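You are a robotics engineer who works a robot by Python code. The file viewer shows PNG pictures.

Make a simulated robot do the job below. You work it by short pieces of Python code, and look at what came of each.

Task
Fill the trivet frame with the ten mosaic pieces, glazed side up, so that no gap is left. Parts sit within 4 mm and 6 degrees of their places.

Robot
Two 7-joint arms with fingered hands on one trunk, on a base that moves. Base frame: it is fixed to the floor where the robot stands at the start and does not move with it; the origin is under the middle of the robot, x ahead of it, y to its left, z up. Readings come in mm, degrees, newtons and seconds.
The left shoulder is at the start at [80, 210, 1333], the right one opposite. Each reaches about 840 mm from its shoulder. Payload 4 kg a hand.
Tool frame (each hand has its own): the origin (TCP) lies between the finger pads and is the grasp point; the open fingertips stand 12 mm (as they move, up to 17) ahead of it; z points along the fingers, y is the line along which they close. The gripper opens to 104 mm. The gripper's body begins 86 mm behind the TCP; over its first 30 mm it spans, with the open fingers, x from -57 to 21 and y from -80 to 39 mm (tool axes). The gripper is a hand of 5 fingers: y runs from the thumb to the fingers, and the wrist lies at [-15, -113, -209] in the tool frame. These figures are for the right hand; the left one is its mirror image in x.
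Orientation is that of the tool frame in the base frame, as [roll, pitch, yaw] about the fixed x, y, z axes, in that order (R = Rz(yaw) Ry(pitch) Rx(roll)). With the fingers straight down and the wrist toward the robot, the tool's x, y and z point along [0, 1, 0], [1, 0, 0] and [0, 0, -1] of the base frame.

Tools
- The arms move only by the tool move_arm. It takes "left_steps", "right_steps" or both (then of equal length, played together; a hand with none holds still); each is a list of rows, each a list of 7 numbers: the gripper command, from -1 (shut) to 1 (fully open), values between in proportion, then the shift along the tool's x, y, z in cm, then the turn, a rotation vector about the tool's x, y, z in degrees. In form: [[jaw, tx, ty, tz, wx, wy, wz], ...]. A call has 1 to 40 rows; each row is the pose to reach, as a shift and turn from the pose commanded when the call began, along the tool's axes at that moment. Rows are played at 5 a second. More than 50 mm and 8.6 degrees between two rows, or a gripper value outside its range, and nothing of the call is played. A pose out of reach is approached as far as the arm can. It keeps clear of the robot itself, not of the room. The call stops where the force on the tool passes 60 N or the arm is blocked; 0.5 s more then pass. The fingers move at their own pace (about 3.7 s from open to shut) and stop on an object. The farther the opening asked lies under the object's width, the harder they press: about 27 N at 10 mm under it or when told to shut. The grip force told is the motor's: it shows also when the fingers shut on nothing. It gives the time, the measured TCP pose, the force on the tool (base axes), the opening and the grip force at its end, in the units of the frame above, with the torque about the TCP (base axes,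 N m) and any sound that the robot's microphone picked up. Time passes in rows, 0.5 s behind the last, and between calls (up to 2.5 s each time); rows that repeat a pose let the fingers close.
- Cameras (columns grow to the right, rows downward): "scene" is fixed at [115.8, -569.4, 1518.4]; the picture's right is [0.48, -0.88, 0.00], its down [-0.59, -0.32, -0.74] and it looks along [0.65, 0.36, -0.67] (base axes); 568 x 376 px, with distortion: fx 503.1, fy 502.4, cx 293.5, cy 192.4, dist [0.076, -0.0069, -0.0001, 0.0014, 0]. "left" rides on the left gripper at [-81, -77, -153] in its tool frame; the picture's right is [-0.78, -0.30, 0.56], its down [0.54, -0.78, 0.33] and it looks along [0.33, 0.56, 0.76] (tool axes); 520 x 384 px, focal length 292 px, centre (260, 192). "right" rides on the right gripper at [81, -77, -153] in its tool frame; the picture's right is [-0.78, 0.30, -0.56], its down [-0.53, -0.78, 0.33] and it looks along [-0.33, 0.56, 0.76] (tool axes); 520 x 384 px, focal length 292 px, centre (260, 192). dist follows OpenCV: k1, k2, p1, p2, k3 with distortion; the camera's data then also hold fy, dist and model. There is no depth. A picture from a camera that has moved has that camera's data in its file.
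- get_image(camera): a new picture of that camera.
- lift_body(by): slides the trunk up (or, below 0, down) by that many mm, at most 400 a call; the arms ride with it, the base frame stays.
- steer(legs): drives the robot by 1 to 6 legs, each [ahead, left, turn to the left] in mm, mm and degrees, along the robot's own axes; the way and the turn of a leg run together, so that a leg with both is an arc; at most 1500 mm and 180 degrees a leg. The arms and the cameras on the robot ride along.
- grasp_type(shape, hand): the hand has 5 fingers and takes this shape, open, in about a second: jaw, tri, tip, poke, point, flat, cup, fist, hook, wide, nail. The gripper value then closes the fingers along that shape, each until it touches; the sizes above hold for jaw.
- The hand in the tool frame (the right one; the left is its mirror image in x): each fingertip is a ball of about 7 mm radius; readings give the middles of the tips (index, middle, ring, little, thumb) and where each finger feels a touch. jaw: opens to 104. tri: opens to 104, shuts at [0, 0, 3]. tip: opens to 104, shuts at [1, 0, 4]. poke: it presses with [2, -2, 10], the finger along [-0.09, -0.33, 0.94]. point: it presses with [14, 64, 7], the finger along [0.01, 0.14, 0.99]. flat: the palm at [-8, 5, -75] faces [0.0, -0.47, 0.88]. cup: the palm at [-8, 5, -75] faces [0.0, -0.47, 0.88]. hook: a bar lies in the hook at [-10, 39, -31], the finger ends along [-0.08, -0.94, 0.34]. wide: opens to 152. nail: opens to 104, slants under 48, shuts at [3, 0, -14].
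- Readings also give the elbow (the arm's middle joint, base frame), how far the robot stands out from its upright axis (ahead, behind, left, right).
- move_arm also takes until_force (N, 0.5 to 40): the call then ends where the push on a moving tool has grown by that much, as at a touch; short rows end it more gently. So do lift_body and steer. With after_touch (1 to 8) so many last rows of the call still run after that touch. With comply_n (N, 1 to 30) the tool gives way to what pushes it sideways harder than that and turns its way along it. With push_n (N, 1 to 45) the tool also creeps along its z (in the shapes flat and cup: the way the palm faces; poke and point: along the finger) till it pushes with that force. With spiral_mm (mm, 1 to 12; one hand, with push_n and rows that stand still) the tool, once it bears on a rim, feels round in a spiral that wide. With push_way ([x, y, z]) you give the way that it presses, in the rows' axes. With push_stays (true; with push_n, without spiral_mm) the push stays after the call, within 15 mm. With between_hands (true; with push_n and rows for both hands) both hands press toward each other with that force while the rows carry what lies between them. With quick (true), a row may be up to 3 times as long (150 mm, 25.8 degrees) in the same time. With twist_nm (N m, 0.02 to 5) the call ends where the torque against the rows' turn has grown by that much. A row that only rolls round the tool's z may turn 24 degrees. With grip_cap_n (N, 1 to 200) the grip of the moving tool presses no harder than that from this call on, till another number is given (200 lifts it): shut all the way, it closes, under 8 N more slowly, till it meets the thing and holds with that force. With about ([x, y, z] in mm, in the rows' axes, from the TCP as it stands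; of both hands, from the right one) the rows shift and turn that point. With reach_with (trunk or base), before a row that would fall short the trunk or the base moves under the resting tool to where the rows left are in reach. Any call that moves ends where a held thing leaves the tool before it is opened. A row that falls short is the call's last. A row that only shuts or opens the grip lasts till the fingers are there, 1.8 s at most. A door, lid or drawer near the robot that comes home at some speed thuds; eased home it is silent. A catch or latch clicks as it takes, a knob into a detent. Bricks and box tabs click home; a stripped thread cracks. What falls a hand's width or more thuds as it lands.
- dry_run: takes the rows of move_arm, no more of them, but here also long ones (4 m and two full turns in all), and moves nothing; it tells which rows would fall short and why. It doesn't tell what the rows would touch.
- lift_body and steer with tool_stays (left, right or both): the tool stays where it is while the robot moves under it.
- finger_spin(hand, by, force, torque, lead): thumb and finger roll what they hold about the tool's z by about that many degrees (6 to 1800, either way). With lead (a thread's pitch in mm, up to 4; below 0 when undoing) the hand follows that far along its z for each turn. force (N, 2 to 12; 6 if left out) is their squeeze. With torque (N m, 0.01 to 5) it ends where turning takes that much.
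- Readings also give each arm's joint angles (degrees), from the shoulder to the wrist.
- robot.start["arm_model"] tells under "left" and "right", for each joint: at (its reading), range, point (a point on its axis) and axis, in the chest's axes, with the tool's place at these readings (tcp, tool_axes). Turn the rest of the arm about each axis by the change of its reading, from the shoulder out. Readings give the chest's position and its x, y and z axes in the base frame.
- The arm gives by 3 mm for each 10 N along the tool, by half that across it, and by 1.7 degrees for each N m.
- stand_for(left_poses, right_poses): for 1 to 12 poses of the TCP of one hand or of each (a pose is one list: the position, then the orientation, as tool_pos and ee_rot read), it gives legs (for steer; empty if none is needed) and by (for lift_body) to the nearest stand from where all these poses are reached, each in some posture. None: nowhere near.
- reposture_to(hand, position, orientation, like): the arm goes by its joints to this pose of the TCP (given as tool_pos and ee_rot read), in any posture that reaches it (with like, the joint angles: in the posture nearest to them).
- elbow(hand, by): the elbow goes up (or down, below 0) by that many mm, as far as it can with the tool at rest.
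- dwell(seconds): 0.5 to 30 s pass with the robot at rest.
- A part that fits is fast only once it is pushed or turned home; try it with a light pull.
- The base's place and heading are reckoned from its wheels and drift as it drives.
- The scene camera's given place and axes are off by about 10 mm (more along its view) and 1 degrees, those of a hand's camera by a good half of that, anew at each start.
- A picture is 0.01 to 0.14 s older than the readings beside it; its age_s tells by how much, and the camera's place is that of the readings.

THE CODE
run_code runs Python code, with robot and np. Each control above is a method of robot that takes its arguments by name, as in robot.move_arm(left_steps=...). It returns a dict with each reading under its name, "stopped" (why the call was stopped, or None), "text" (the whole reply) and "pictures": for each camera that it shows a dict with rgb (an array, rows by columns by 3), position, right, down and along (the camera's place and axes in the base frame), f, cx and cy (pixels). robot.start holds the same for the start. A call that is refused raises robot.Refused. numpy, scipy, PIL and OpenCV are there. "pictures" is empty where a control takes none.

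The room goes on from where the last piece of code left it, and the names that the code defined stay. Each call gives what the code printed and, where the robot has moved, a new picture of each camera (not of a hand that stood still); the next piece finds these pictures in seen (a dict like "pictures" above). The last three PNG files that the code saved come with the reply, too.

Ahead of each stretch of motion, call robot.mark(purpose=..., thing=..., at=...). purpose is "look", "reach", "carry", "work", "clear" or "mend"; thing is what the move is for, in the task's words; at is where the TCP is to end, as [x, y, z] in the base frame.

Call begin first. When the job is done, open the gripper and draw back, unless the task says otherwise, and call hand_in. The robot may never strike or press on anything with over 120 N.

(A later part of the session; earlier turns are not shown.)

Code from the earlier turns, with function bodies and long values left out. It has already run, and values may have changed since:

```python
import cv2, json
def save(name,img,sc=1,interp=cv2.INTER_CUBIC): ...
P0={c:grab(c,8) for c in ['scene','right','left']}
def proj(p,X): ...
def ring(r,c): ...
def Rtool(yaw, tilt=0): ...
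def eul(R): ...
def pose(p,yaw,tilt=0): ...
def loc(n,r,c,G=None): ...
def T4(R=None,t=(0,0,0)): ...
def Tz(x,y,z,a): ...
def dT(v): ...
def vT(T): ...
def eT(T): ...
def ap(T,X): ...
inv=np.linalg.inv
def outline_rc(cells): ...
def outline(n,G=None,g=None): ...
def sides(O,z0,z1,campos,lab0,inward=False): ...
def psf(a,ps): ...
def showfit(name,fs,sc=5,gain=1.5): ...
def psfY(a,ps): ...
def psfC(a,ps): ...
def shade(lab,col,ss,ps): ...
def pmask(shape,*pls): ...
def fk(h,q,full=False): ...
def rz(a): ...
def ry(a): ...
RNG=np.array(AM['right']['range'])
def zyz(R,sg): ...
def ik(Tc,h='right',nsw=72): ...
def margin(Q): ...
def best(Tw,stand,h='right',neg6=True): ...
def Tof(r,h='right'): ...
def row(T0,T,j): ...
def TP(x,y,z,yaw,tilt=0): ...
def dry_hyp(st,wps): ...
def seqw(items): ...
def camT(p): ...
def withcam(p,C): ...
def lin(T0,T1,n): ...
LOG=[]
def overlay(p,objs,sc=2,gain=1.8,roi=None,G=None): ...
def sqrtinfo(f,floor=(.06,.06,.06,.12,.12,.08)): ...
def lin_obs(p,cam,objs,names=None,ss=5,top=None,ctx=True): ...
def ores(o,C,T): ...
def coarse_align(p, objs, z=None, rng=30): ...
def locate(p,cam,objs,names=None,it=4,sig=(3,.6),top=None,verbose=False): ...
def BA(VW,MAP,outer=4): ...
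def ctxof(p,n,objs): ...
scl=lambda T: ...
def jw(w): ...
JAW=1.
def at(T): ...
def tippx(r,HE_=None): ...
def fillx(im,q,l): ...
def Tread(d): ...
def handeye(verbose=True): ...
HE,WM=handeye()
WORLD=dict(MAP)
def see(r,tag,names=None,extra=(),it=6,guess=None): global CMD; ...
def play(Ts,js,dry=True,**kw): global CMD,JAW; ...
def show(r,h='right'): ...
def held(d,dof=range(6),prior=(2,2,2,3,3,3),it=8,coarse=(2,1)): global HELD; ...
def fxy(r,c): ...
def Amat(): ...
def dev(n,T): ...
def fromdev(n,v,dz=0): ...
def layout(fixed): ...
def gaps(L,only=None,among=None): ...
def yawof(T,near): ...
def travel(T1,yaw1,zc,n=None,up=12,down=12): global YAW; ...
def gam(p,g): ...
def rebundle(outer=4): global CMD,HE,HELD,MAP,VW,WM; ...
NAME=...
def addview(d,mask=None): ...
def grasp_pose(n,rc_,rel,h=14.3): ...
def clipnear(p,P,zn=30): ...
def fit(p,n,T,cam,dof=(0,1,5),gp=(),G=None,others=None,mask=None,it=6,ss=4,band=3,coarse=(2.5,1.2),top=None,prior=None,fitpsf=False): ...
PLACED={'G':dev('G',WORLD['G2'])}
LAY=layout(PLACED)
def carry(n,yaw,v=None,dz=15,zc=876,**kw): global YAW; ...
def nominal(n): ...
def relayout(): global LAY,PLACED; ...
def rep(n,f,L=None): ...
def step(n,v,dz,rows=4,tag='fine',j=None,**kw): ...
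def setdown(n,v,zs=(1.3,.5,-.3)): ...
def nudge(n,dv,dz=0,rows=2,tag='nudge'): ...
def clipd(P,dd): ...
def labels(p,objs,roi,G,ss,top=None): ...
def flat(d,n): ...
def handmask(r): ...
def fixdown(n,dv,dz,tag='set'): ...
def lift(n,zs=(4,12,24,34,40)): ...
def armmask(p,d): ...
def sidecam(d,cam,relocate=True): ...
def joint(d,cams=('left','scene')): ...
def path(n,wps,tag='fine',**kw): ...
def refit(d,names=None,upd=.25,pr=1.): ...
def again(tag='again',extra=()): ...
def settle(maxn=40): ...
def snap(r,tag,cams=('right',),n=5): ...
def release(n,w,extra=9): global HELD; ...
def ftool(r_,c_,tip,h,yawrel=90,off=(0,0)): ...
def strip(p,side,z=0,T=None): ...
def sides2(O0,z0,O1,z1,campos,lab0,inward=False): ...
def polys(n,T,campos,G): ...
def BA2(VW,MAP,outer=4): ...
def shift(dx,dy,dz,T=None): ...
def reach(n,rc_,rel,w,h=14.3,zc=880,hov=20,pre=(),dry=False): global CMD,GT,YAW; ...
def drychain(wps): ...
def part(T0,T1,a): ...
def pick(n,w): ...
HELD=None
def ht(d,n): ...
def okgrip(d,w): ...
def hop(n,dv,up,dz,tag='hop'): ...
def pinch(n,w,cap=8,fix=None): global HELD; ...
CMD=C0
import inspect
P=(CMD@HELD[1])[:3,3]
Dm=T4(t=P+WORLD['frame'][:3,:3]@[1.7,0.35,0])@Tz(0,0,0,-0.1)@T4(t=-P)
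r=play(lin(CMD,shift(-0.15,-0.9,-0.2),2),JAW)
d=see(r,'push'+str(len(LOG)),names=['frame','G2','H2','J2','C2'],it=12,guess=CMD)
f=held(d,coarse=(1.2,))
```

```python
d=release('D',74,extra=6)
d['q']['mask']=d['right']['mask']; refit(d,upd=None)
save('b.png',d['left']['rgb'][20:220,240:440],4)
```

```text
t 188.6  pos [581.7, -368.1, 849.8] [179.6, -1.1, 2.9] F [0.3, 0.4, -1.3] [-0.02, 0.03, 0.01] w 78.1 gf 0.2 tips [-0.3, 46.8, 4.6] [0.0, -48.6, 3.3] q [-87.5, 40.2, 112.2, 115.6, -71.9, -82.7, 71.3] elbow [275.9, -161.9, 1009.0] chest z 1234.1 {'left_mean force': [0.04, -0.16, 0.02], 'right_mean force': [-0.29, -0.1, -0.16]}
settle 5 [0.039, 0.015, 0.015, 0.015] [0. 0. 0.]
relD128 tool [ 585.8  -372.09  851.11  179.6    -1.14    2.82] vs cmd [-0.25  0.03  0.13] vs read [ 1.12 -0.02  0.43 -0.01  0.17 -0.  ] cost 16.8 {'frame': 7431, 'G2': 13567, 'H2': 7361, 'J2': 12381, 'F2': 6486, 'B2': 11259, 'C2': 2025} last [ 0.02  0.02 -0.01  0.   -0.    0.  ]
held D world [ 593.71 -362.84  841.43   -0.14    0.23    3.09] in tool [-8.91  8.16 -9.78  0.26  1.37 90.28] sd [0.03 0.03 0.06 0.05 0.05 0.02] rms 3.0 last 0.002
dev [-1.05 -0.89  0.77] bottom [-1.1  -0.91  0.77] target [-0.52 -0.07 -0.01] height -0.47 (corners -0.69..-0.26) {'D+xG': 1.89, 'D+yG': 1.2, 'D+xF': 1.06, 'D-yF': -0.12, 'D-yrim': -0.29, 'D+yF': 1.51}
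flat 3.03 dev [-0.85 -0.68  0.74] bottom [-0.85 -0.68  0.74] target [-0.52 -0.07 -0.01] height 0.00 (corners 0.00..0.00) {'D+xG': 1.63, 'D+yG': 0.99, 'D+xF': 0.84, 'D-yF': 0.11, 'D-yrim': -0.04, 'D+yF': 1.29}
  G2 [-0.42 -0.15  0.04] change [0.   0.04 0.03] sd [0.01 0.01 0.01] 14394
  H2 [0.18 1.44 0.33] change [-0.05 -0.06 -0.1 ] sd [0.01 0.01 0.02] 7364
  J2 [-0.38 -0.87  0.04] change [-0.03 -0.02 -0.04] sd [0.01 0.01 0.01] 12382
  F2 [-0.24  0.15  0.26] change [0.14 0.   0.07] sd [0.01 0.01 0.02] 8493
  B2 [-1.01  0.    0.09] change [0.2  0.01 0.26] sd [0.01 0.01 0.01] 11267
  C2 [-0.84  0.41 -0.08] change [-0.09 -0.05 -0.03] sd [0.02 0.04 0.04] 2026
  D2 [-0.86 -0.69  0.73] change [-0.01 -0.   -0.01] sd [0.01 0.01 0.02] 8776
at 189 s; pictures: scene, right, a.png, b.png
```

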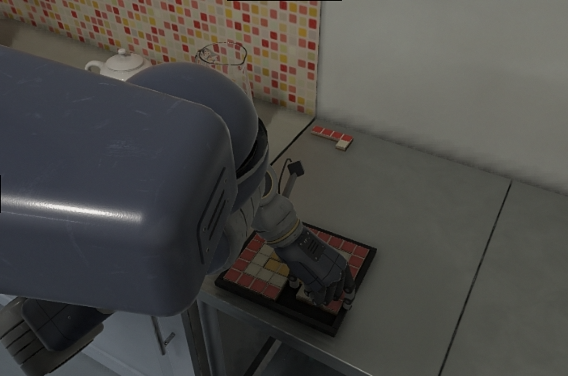

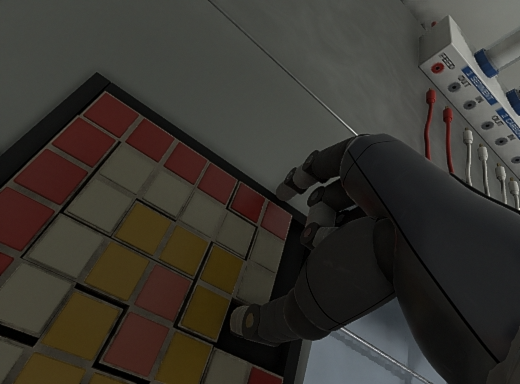

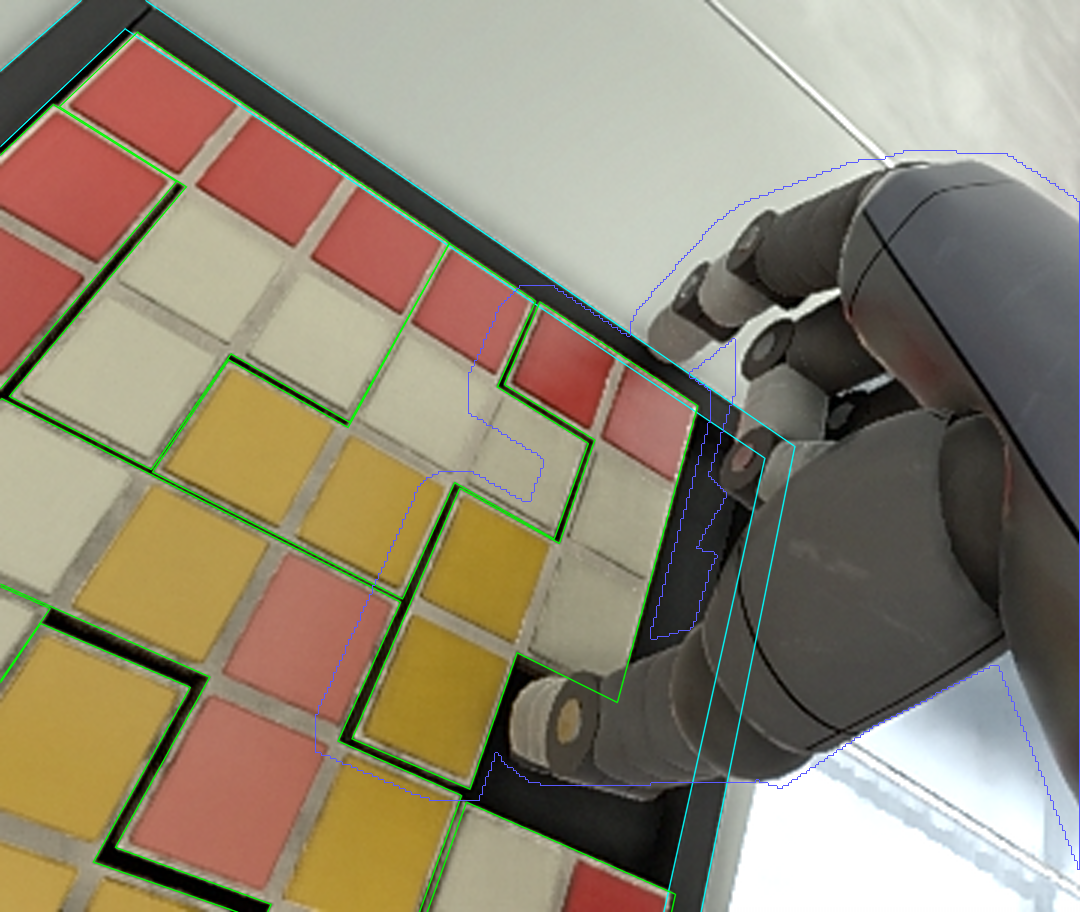

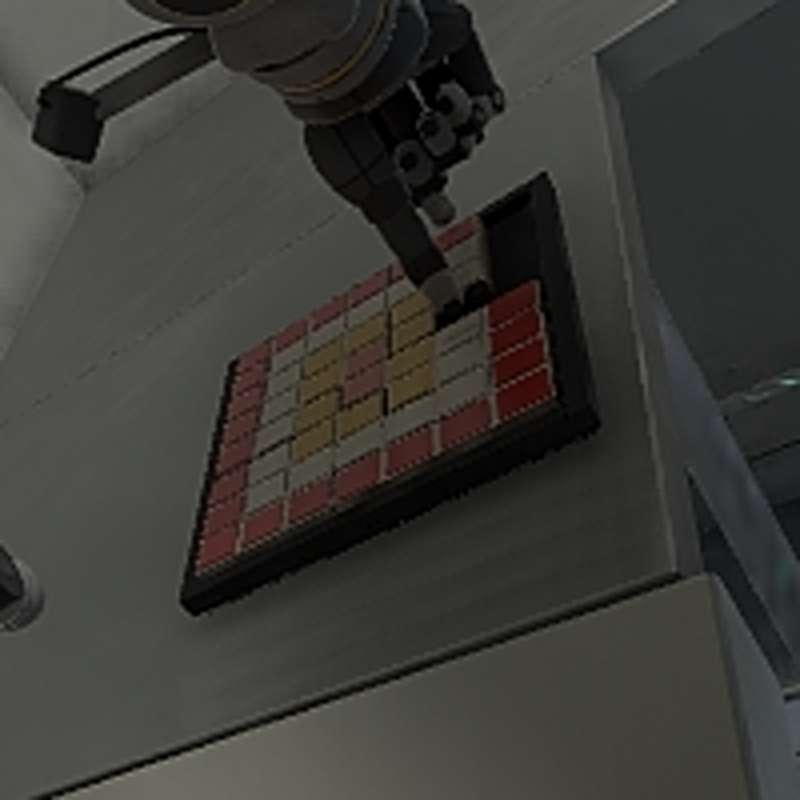

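```python
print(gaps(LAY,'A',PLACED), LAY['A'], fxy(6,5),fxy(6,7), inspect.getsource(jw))
Tg=ftool(6,6,(0,-0.9),14.4,yawrel=0.3,off=(1,1))
print(eT(Tg), eT(CMD))
T1=shift(-3,0,7); Tm=part(CMD,Tg,.55); Tm[2,3]=CMD[2,3]+9; T3=Tg.copy(); T3[2,3]=CMD[2,3]+8; T4_=Tg.copy(); T4_[2,3]=CMD[2,3]+3
Ts=[T1,part(T1,Tm,.5),Tm,part(Tm,T3,.5),T3,part(T3,T4_,.4),T4_]
js=list(np.linspace(JAW,jw(36),8)[1:]); js[0]=JAW; js[1:]=list(np.linspace(JAW,jw(36),7)[1:])
print([eT(T)[:3] for T in Ts],js)
robot.mark(purpose='reach',thing=NAME['D'],at=at(Tg))
r=play(Ts,js); d=see(r,'pushD'+str(len(LOG)),it=12,guess=CMD); print(vT(inv(CMD)@Tg))
save('a.png',overlay(d['q'],WORLD,3,gain=2.5,roi=(60,80,420,384)))
```

```text
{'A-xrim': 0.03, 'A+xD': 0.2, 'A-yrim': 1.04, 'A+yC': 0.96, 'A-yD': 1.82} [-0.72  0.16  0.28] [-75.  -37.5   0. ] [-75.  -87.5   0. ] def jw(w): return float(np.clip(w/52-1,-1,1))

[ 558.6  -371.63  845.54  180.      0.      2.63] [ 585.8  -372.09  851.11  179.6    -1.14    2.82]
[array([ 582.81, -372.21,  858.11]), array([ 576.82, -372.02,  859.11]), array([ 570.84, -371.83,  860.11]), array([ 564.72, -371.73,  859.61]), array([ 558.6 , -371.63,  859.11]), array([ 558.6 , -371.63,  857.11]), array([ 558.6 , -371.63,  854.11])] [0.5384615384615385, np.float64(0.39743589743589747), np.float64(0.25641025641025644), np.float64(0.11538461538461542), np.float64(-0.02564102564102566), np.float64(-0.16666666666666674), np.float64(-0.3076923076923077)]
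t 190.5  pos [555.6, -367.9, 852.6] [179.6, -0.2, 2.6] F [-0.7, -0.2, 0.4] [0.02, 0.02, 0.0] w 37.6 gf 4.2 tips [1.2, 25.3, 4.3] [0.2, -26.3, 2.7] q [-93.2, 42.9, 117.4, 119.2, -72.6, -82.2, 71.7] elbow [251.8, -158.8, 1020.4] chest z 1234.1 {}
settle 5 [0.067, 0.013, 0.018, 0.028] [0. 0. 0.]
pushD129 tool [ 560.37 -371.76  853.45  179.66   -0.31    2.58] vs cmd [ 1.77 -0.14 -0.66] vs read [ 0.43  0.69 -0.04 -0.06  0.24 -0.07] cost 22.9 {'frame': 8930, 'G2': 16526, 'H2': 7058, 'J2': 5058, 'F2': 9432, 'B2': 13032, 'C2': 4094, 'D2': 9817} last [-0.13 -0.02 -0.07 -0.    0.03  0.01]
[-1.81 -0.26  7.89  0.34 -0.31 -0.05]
at 191 s; pictures: scene, right, a.png
```

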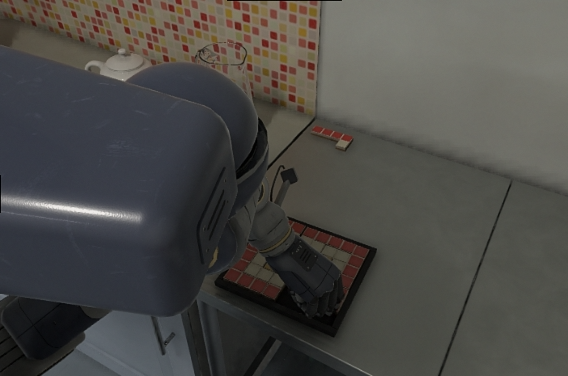

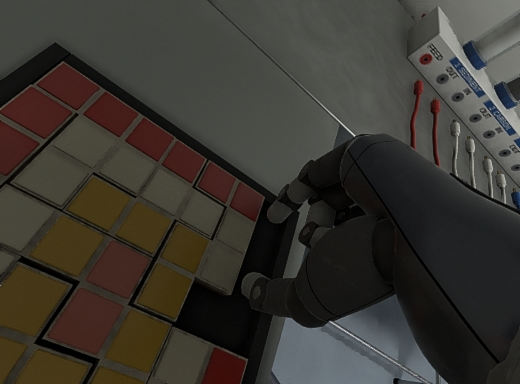

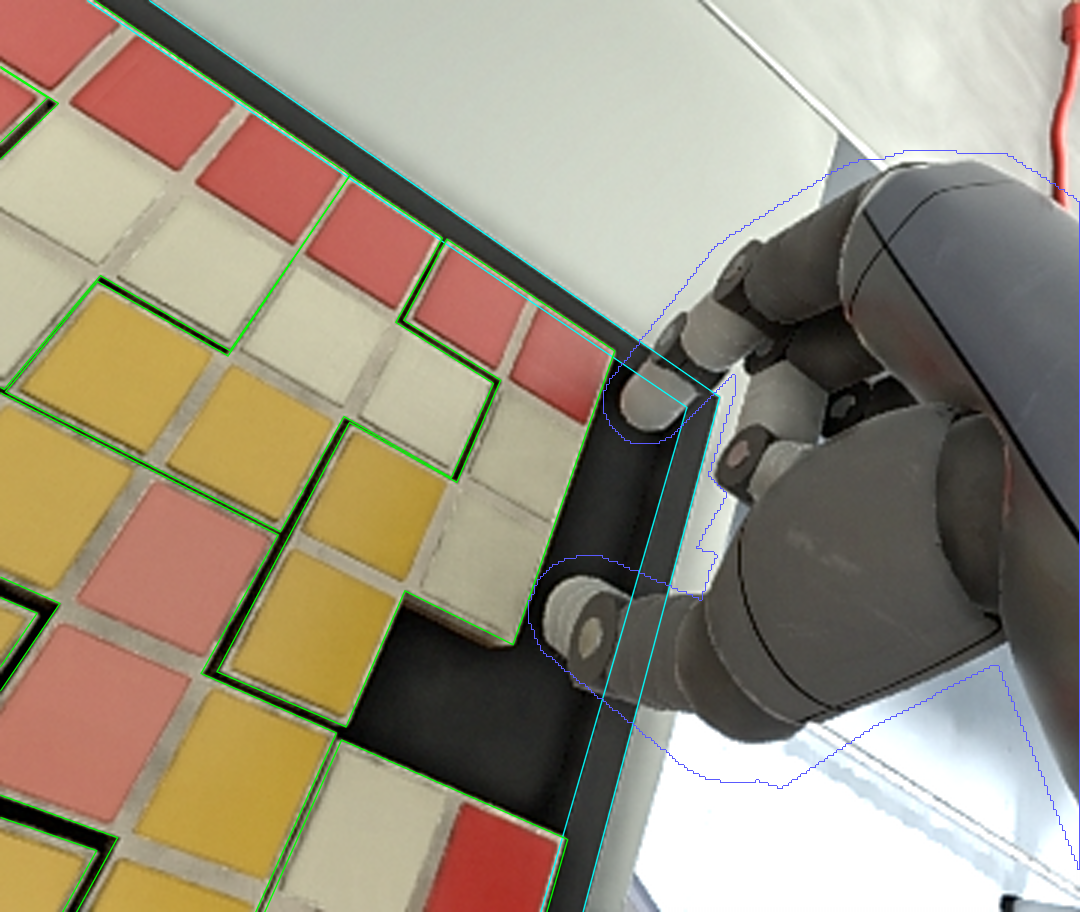

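```python
d=again()
Tp=ftool(6,6,(0,-0.9),14.4,yawrel=0.2,off=(6.7,1)); Tl=ftool(6,6,(0,-0.9),14.4,yawrel=0.2,off=(2.8,1))
robot.mark(purpose='work',thing=NAME['D'],at=at(Tp))
r=play(lin(CMD,Tl,3)+lin(Tl,Tp,3),JAW)
d=see(r,'pushD'+str(len(LOG)),names=['frame','G2','H2','J2','C2','B2'],it=12,guess=CMD); print(ap(inv(WORLD['frame']),CMD[:3,3]))
refit(d,upd=.25,pr=3); print(gaps(LAY,'A',PLACED), LAY['A'])
save('a.png',overlay(d['q'],WORLD,3,gain=2.5,roi=(60,80,420,384)))
```

```text
settle 5 [0.021, 0.013, 0.014, 0.048] [0. 0. 0.]
again130 tool [ 560.53 -371.58  853.71  179.65   -0.18    2.48] vs cmd [0.16 0.18 0.26] vs read [ 0.6   0.52 -0.29 -0.07  0.11  0.03] cost 18.4 {'frame': 8903, 'G2': 16522, 'H2': 7120, 'J2': 5097, 'F2': 9411, 'B2': 13027, 'C2': 4090, 'D2': 9790} last [-0.02 -0.04 -0.01 -0.01  0.01 -0.  ]
t 192.1  pos [557.6, -367.7, 844.6] [179.9, 0.2, 2.5] F [0.1, 0.4, 0.6] [0.01, -0.02, 0.01] w 37.2 gf 0.0 tips [-0.3, 24.9, 4.7] [0.2, -26.3, 2.7] q [-92.3, 42.4, 117.7, 117.6, -71.7, -81.6, 72.0] elbow [257.7, -158.1, 1019.2] chest z 1234.1 {}
settle 4 [0.025, 0.014, 0.021] [0. 0. 0.]
pushD131 tool [ 563.53 -371.2   845.81 -179.93    0.14    2.44] vs cmd [-0.76  0.2   0.27] vs read [ 1.14 -0.3  -0.38  0.06  0.09 -0.02] cost 11.5 {'frame': 9276, 'G2': 17649, 'H2': 7904, 'J2': 6197, 'C2': 3949, 'B2': 13780} last [ 0.01  0.03 -0.03  0.01  0.01  0.01]
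[-69.05 -62.17   7.8 ]
  G2 [-0.34 -0.13  0.06] change [0.08 0.06 0.05] sd [0.   0.01 0.01] 17643
  H2 [0.28 1.39 0.19] change [ 0.05 -0.11 -0.24] sd [0.01 0.01 0.02] 7899
  J2 [-0.37 -0.88 -0.07] change [-0.02 -0.03 -0.14] sd [0.01 0.01 0.01] 6184
  F2 [-0.2   0.05  0.29] change [ 0.18 -0.1   0.1 ] sd [0.01 0.01 0.02] 9889
  B2 [-1.02 -0.02  0.12] change [ 0.19 -0.01  0.29] sd [0.01 0.01 0.01] 13794
   updated
  C2 [ 0.14  0.49 -0.05] change [0.89 0.03 0.  ] sd [0.01 0.02 0.03] 4019
   updated
  D2 [-0.05 -0.88 -0.05] change [ 0.8  -0.2  -0.79] sd [0.01 0.01 0.01] 9972
   updated
{'A-xrim': 0.75, 'A+xD': 0.9, 'A-yrim': 1.15, 'A+yC': 1.1, 'A-yD': 1.87} [-0.19  0.19  0.02]
at 192 s; pictures: scene, right, a.png
```

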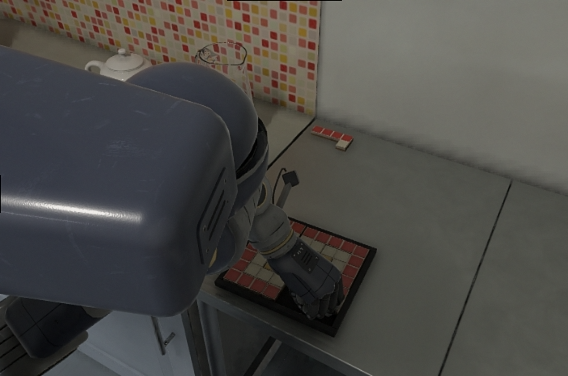

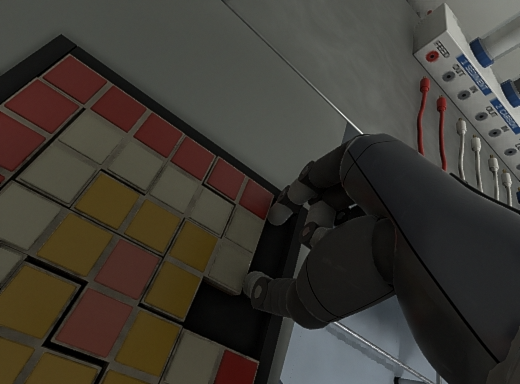

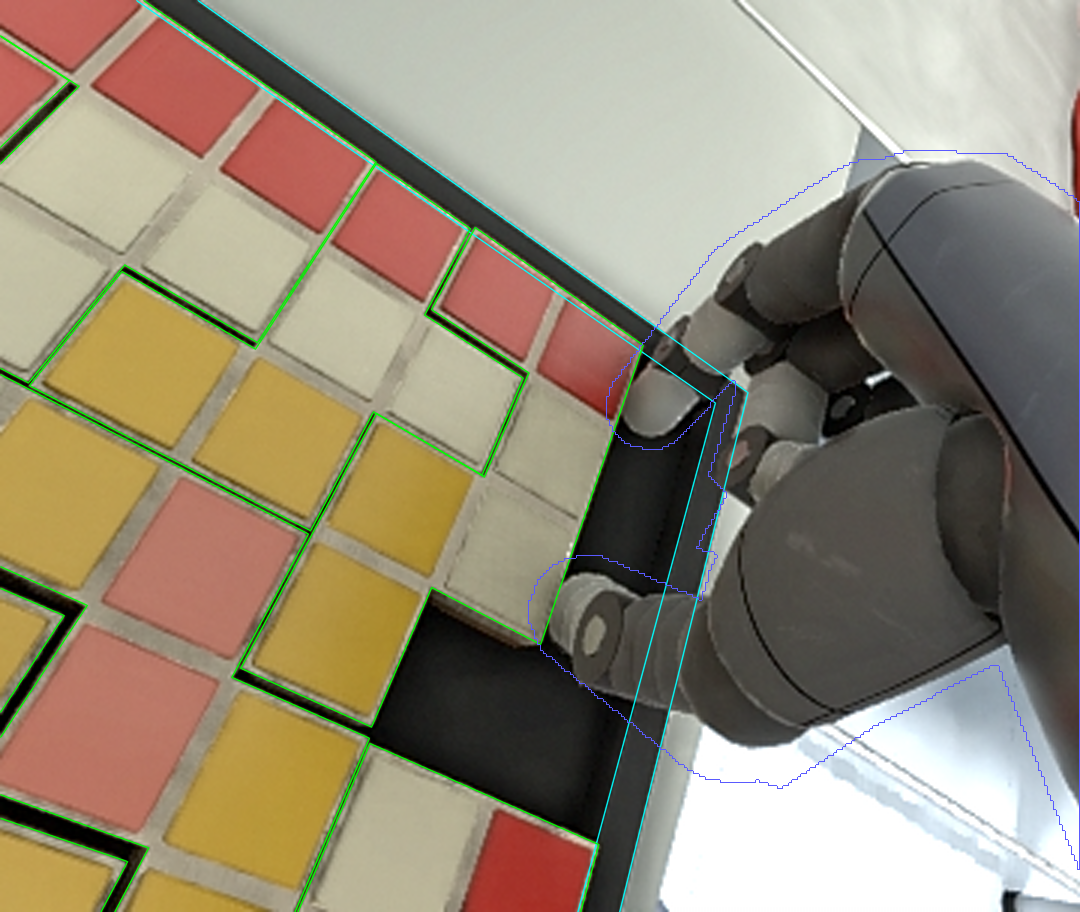

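```python
Tp=shift(1.1,0,0); robot.mark(purpose='work',thing=NAME['D'],at=at(Tp))
r=play(lin(CMD,Tp,2),JAW)
d=see(r,'pushD'+str(len(LOG)),names=['frame','H2','J2','C2'],it=12,guess=CMD); print(ap(inv(WORLD['frame']),CMD[:3,3]))
refit(d,upd=.2,pr=3); print(gaps(LAY,'A',PLACED), LAY['A'])
d=again(); refit(d,upd=.2,pr=3); print(gaps(LAY,'A',PLACED), LAY['A'])
save('a.png',overlay(d['q'],WORLD,3,gain=2.5,roi=(0,20,360,384)))
```

```text
t 192.6  pos [560.5, -366.9, 843.7] [179.9, 0.2, 2.4] F [-0.6, -0.3, 0.6] [-0.05, -0.02, -0.03] w 37.2 gf 0.0 tips [-0.3, 24.9, 4.7] [0.2, -26.3, 2.7] q [-91.9, 42.3, 117.2, 117.6, -71.8, -81.8, 71.8] elbow [256.8, -157.7, 1014.9] chest z 1234.1 {'right_touch': [None, None, None, None, [6.8, -27.0, 5.8]]}
settle 4 [0.013, 0.013, 0.052] [0. 0. 0.]
pushD132 tool [ 564.74 -371.47  846.62  179.94    0.13    2.48] vs cmd [ 0.12 -0.32  0.81] vs read [ 0.59  0.81 -0.74 -0.03  0.05 -0.12] cost 6.0 {'frame': 9201, 'H2': 7914, 'J2': 6458, 'C2': 3862} last [ 0.05 -0.05 -0.   -0.01 -0.01 -0.  ]
[-67.85 -62.49   8.61]
  G2 [-0.31 -0.11  0.18] change [0.11 0.07 0.17] sd [0.   0.01 0.01] 17480
  H2 [0.2  1.45 0.27] change [-0.03 -0.05 -0.16] sd [0.01 0.01 0.02] 7908
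  J2 [-0.37 -0.75 -0.04] change [-0.03  0.09 -0.11] sd [0.01 0.01 0.01] 6408
  F2 [-0.2   0.1   0.37] change [ 0.18 -0.05  0.17] sd [0.01 0.01 0.02] 9770
  B2 [-0.99  0.04  0.21] change [0.03 0.05 0.08] sd [0.01 0.01 0.01] 13598
  C2 [ 0.26  0.41 -0.06] change [ 0.12 -0.07 -0.01] sd [0.01 0.02 0.03] 3881
  D2 [ 0.85 -0.93  0.12] change [ 0.9  -0.05  0.17] sd [0.01 0.01 0.02] 9931
   updated
{'A-xrim': 1.17, 'A+xD': 1.34, 'A-yrim': 1.14, 'A+yC': 1.1, 'A-yD': 1.96} [0.23 0.19 0.02]
settle 4 [0.023, 0.014, 0.033] [0. 0. 0.]
again133 tool [ 564.69 -371.43  846.69  179.94    0.11    2.46] vs cmd [-0.06  0.05  0.07] vs read [ 0.53  0.76 -0.81 -0.03  0.06 -0.09] cost 16.1 {'frame': 9201, 'G2': 17475, 'H2': 7907, 'J2': 6445, 'F2': 9769, 'B2': 13579, 'C2': 3867, 'D2': 9931} last [ 0.04 -0.01 -0.01 -0.01 -0.01  0.01]
  G2 [-0.31 -0.12  0.15] change [0.11 0.07 0.13] sd [0.   0.01 0.01] 17468
  H2 [0.19 1.44 0.24] change [-0.04 -0.06 -0.19] sd [0.01 0.01 0.02] 7907
  J2 [-0.38 -0.82 -0.06] change [-0.04  0.03 -0.13] sd [0.01 0.01 0.01] 6406
  F2 [-0.18  0.11  0.34] change [ 0.21 -0.04  0.15] sd [0.01 0.01 0.01] 9773
   updated
  B2 [-0.97 -0.01  0.19] change [0.05 0.   0.07] sd [0.01 0.01 0.01] 13577
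  C2 [ 0.22  0.44 -0.09] change [ 0.08 -0.05 -0.04] sd [0.01 0.02 0.03] 3879
  D2 [ 0.74 -0.93  0.15] change [-0.11  0.    0.03] sd [0.01 0.01 0.02] 9913
{'A-xrim': 1.17, 'A+xD': 1.34, 'A-yrim': 1.14, 'A+yC': 1.1, 'A-yD': 1.96} [0.23 0.19 0.02]
at 193 s; pictures: scene, a.png
```

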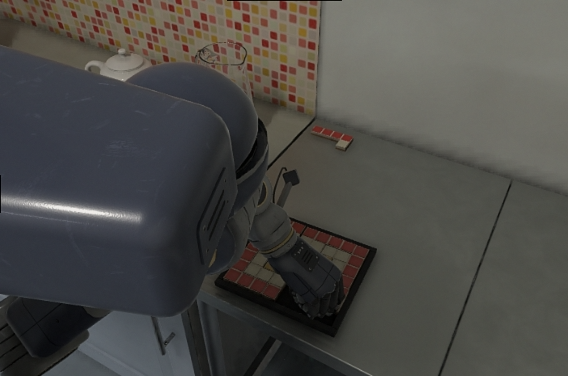

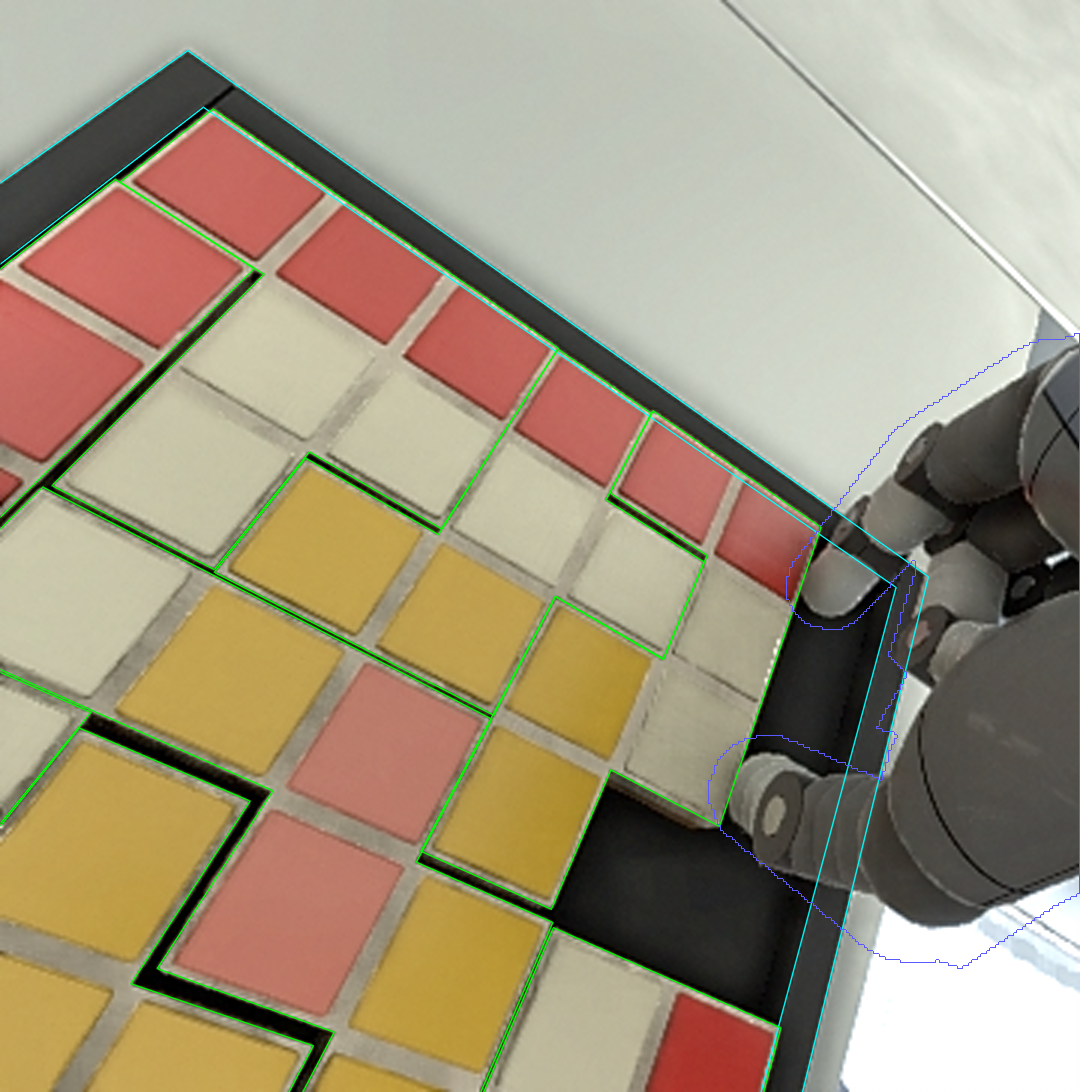

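```python
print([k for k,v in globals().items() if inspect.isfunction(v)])
Tg,y=grasp_pose('A',(0,1.8),90); print(eT(Tg),y)
Tpl=fromdev('A',LAY['A'],8)@inv(WORLD['A'])@Tg; print(eT(Tpl))
p=Tpl[:3,3]
print(drychain([(560,-371,880,2),(p[0],p[1],880,-88),(p[0],p[1],p[2],-88)]))
print(drychain([(560,-371,880,2),(p[0],p[1],880,272),(p[0],p[1],p[2],272)]))
print(drychain([(560,-371,880,2),(1021.5,-191.4,880,91.7),(1021.5,-191.4,836,91.7)]))
print(robot.start['arm_model']['right'])
```

```text
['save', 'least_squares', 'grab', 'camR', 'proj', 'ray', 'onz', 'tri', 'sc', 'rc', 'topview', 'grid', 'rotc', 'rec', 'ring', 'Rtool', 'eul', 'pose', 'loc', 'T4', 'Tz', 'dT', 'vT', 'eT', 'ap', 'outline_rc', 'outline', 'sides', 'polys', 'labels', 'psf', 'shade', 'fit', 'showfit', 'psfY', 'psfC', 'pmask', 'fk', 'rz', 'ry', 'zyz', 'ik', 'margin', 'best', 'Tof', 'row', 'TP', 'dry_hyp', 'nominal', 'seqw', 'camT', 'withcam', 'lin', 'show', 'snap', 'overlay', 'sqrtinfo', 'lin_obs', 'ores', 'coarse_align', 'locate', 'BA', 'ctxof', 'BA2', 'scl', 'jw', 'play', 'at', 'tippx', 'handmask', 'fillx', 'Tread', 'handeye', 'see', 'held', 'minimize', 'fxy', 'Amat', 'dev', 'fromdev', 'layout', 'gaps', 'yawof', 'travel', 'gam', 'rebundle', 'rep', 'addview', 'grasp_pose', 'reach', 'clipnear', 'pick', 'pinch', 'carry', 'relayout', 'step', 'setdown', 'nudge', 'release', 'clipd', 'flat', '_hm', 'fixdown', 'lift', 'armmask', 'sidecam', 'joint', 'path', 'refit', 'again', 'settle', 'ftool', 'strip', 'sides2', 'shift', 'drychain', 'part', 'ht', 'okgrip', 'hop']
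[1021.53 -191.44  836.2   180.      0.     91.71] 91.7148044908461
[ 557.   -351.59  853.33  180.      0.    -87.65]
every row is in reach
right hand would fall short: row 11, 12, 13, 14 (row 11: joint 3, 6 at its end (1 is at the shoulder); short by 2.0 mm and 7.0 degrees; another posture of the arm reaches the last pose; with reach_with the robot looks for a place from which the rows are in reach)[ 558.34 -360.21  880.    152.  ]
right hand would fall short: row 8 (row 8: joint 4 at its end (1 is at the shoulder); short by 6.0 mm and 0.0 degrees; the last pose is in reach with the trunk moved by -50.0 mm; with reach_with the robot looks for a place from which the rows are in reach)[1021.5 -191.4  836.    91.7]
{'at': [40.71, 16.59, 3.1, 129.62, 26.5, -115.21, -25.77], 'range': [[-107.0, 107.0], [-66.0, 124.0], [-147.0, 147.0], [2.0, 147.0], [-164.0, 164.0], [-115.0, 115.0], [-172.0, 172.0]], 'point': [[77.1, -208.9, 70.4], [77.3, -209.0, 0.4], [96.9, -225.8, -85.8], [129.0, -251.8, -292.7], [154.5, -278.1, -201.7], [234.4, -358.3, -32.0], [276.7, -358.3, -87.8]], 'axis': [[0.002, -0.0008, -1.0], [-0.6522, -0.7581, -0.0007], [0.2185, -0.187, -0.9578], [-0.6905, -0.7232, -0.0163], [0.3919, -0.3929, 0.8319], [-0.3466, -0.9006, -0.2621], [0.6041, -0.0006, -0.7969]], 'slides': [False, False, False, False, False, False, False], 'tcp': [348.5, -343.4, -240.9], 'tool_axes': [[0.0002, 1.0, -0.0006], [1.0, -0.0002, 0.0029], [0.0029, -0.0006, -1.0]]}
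at 193 s; pictures: scene
```

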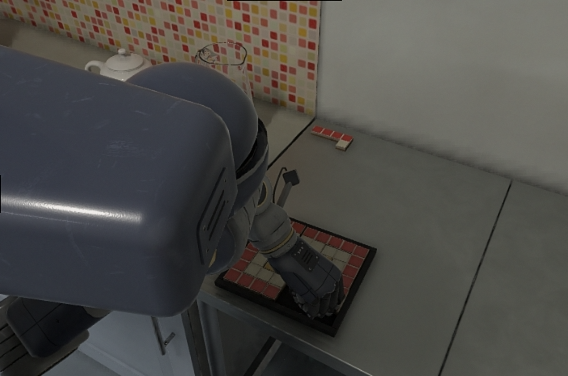

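```python
d=again(extra=('scene','left'))
ps=sidecam(d,'scene'); pl=sidecam(d,'left'); pr=d['q']
def gridov(p,roi,sc,xs=(0,),gain=2.2):
    x0,y0,x1,y1=roi; im=np.clip(cv2.resize(p['rgb'][y0:y1,x0:x1].astype(np.float32),None,fx=sc,fy=sc,interpolation=cv2.INTER_CUBIC)*gain,0,255).astype(np.uint8).copy()
    for x in xs:
        for y_,col in ((30,(0,255,0)),(40,(255,255,0)),(50,(255,0,0))):
            for z in range(-90,11,10):
                u=(proj(p,ap(CMD,np.array([[x,y_,z]],float)))[0]+.5-[x0,y0])*sc
                cv2.circle(im,(int(u[0]),int(u[1])),3 if z else 5,col,-1)
    for t in (0,4):
        u=(proj(p,ap(CMD,np.array([d['r']['right_fingertips'][t]],float)))[0]+.5-[x0,y0])*sc; cv2.circle(im,(int(u[0]),int(u[1])),4,(0,255,255),-1)
    return im
save('a.png',gridov(ps,(270,230,380,335),9,xs=(4,)))
save('b.png',gridov(pr,(240,110,400,250),6,xs=(8,)))
print(ap(inv(CMD),ps['position']))
for st in [(205.8,-172.8,1234,18.9),(205.8,-172.8,1184,18.9),(205.8,-172.8,1154,18.9),(205.8,-172.8,1234,26),(205.8,-172.8,1234,30)]:
    C=Tz(*st)
    for T in (Tg,Tpl):
        Q,el,Wp=ik(inv(C)@WM@T)
        if len(Q):
            m=np.minimum(Q-RNG[:,0],RNG[:,1]-Q); m[:,3]=99; m=m.min(1); m[Q[:,5]>0]=-99; i=m.argmax(); print(st,m[i].round(),Q[i].round(),ap(C,el[i]).round(),np.linalg.norm(Wp-[77.3,-209,.3]).round())
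        else: print(st,'none',np.linalg.norm(Wp-[77.3,-209,.3]).round())
```

```text
settle 4 [0.012, 0.057, 0.015] [0. 0. 0.]
again134 tool [ 564.69 -371.39  846.81  179.93    0.11    2.46] vs cmd [0.01 0.04 0.12] vs read [ 0.54  0.72 -0.93 -0.04  0.07 -0.09] cost 20.0 {'frame': 9194, 'G2': 17462, 'H2': 7913, 'J2': 6438, 'F2': 9771, 'B2': 13572, 'C2': 3870, 'D2': 9924} last [ 0.03 -0.01 -0.03 -0.   -0.01  0.  ]
[-451.62  179.82 -676.27]
(205.8, -172.8, 1234, 18.9) none 606.0
(205.8, -172.8, 1234, 18.9) 27.0 [ -33.   79.  119.   98. -103.  -88.  133.] [ 515. -101. 1187.] 364.0
(205.8, -172.8, 1184, 18.9) 54.0 [  5.  70.   1.  13. -11. -47.  17.] [ 613. -278. 1062.] 592.0
(205.8, -172.8, 1184, 18.9) 29.0 [  64.   90. -118.  103.  114.  -86. -131.] [ 546. -570. 1194.] 343.0
(205.8, -172.8, 1154, 18.9) 54.0 [  5.  70.   1.  19. -10. -53.  15.] [ 612. -278. 1031.] 585.0
(205.8, -172.8, 1154, 18.9) 27.0 [  64.   97. -117.  105.  120.  -86. -132.] [ 545. -567. 1199.] 333.0
(205.8, -172.8, 1234, 26) 64.0 [ 14.  60.  -2.  21.  -8. -45.  16.] [ 612. -274. 1069.] 583.0
(205.8, -172.8, 1234, 26) 27.0 [ -25.   78.  120.  102. -102.  -85.  128.] [ 539.  -85. 1184.] 346.0
(205.8, -172.8, 1234, 30) 67.0 [ 14.  57.  17.  29. -19. -48.   8.] [ 606. -243. 1053.] 571.0
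(205.8, -172.8, 1234, 30) 28.0 [ -21.   76.  119.  104. -100.  -86.  124.] [ 547.  -75. 1170.] 337.0
at 193 s; pictures: a.png, b.png
```

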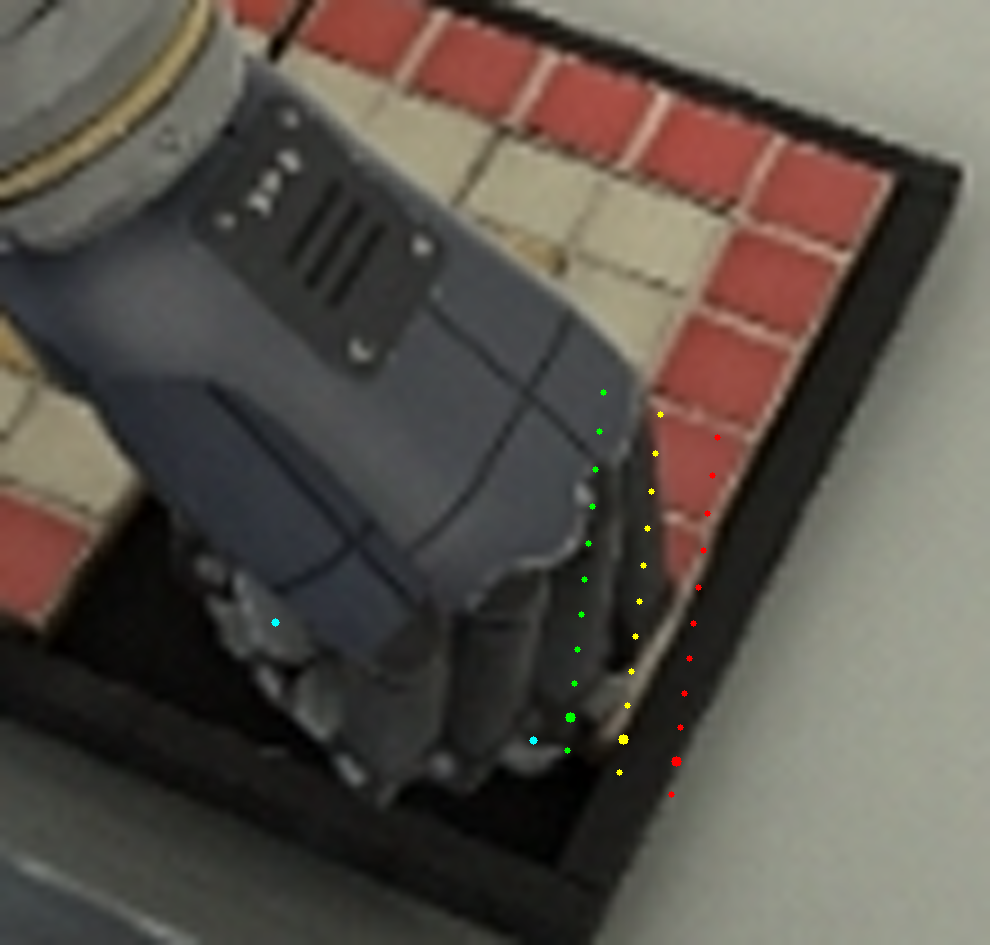

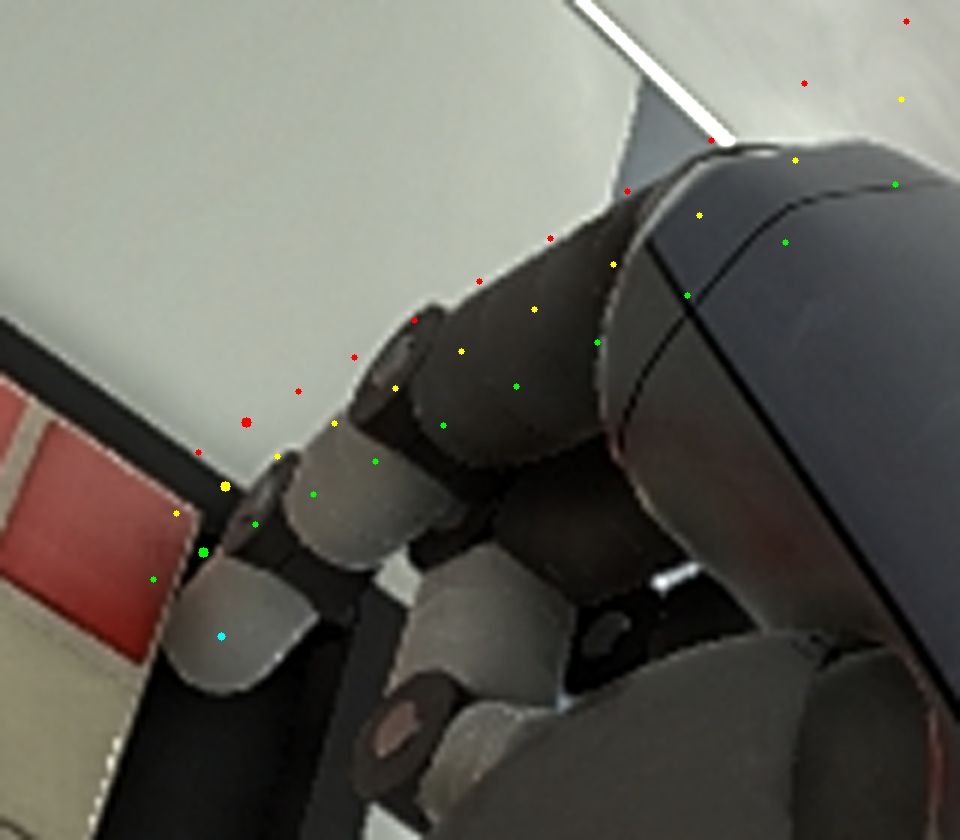

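```python
p=Tpl[:3,3]
for dz in (50,70,90):
    print(dz,drychain([(560,-371,880+dz,2),(1015,-191.4,880+dz,91.7),(1021.5,-191.4,836+dz,91.7),(1015,-191.4,876+dz,91.7),(p[0],p[1],876+dz,-88),(p[0],p[1],p[2]+dz,-88)]))
def crop(p,roi,sc,gain=2):
    x0,y0,x1,y1=roi; return np.clip(cv2.resize(p['rgb'][y0:y1,x0:x1].astype(np.float32),None,fx=sc,fy=sc,interpolation=cv2.INTER_CUBIC)*gain,0,255).astype(np.uint8)
save('a.png',crop(P0['scene'],(170,20,380,190),5,1.6))
print([(i,l['tag']) for i,l in enumerate(LOG) if l['tag'].startswith('pre')])
save('b.png',crop(d['left'],(0,200,260,384),4,2))
```

```text
50 every row is in reach
70 every row is in reach
90 every row is in reach
[(3, 'preG'), (12, 'preH'), (27, 'preI'), (44, 'preJ'), (55, 'preF'), (65, 'preB'), (86, 'preC'), (96, 'preE'), (110, 'preD')]
at 193 s; pictures: scene, a.png, b.png
```

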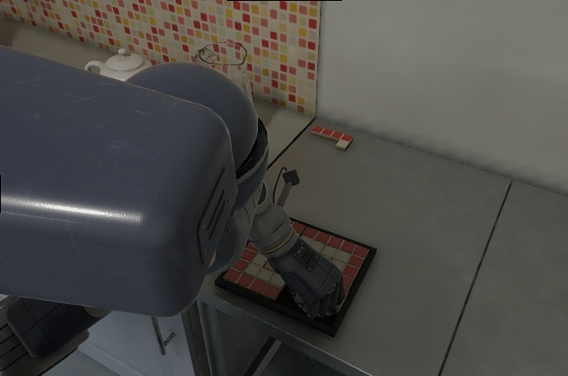

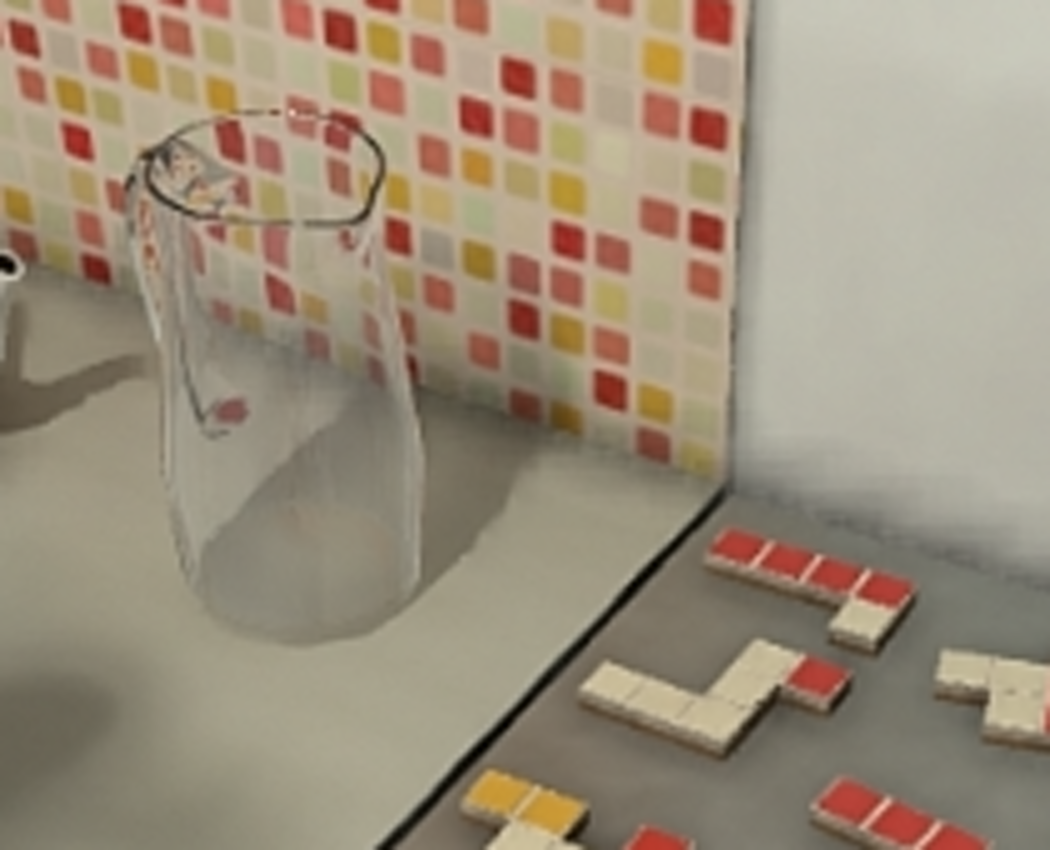

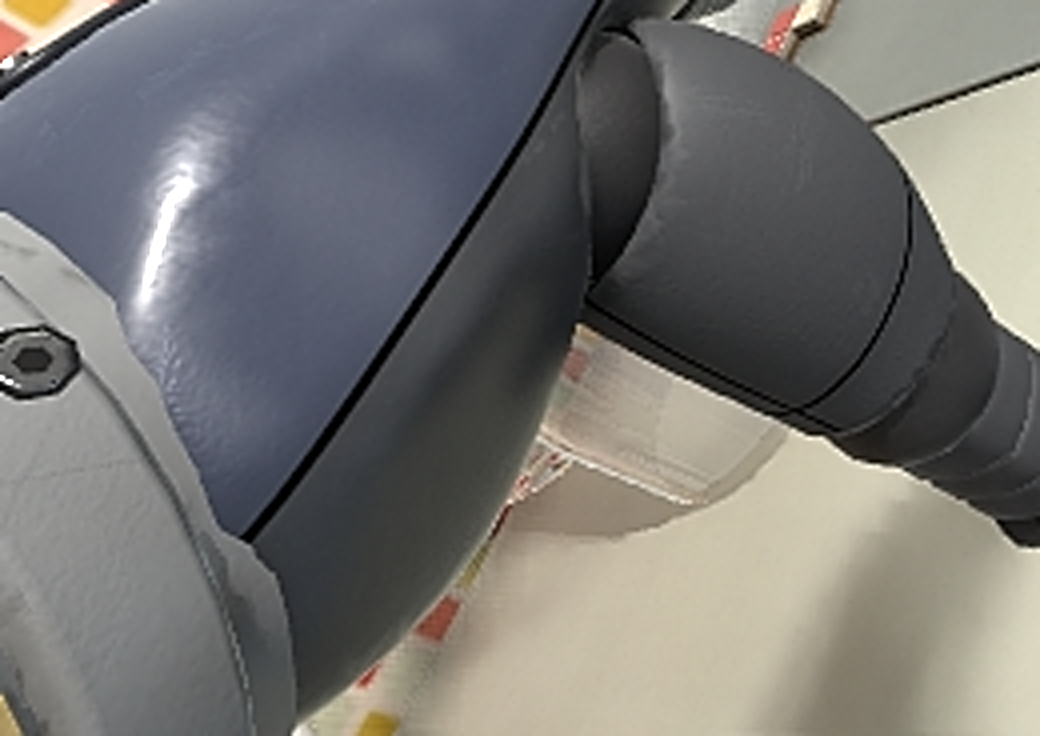

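```python
GT,y=grasp_pose('A',(0,1.8),90,14.3); GT=GT@T4(t=(0,.8,0))
robot.mark(purpose='reach',thing=NAME['A'],at=at(GT))
pre=[shift(-2,0,3)]; C0=CMD; CMD=pre[-1]
Ts=pre+travel(T4(t=(-7,0,70+22))@GT,y,925); CMD=C0
print(len(Ts),[tuple(np.round(eT(T)[[0,1,2,5]])) for T in Ts][:8])
r=play(Ts,[JAW]*5+[jw(33)]*(len(Ts)-5)); YAW=y
d=see(r,'highA',it=12,extra=('scene',)); print('target',eT(GT))
save('a.png',overlay(d['q'],WORLD,2,gain=2.2))
```

```text
20 [(np.float64(563.0), np.float64(-371.0), np.float64(850.0), np.float64(2.0)), (np.float64(563.0), np.float64(-371.0), np.float64(859.0), np.float64(2.0)), (np.float64(563.0), np.float64(-371.0), np.float64(881.0), np.float64(2.0)), (np.float64(563.0), np.float64(-371.0), np.float64(906.0), np.float64(2.0)), (np.float64(573.0), np.float64(-367.0), np.float64(922.0), np.float64(5.0)), (np.float64(595.0), np.float64(-359.0), np.float64(925.0), np.float64(9.0)), (np.float64(627.0), np.float64(-346.0), np.float64(925.0), np.float64(15.0)), (np.float64(660.0), np.float64(-333.0), np.float64(925.0), np.float64(22.0))]
t 197.7  pos [1007.8, -186.5, 926.2] [-180.0, -0.1, 92.0] F [-0.6, -0.7, -0.3] [0.02, -0.01, 0.01] w 31.4 gf 0.1 tips [0.0, 24.4, 4.2] [0.3, -24.3, 2.5] q [-7.9, 72.1, 57.8, 29.1, -54.0, -51.6, 0.7] elbow [591.0, -207.0, 1126.1] chest z 1233.7 {}
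settle 4 [0.009, 0.013, 0.012] [0. 0. 0.]
highA tool [1011.13 -190.7   926.22  179.74   -0.07   91.76] vs cmd [-4.2   0.72 -1.98] vs read [-0.67 -1.81  0.52 -0.33 -0.14  0.14] cost 3.1 {'A': 3655} last [-0.   -0.01  0.   -0.    0.   -0.  ]
target [1022.33 -191.41  836.2   180.      0.     91.71]
at 198 s; pictures: scene, right, a.png
```

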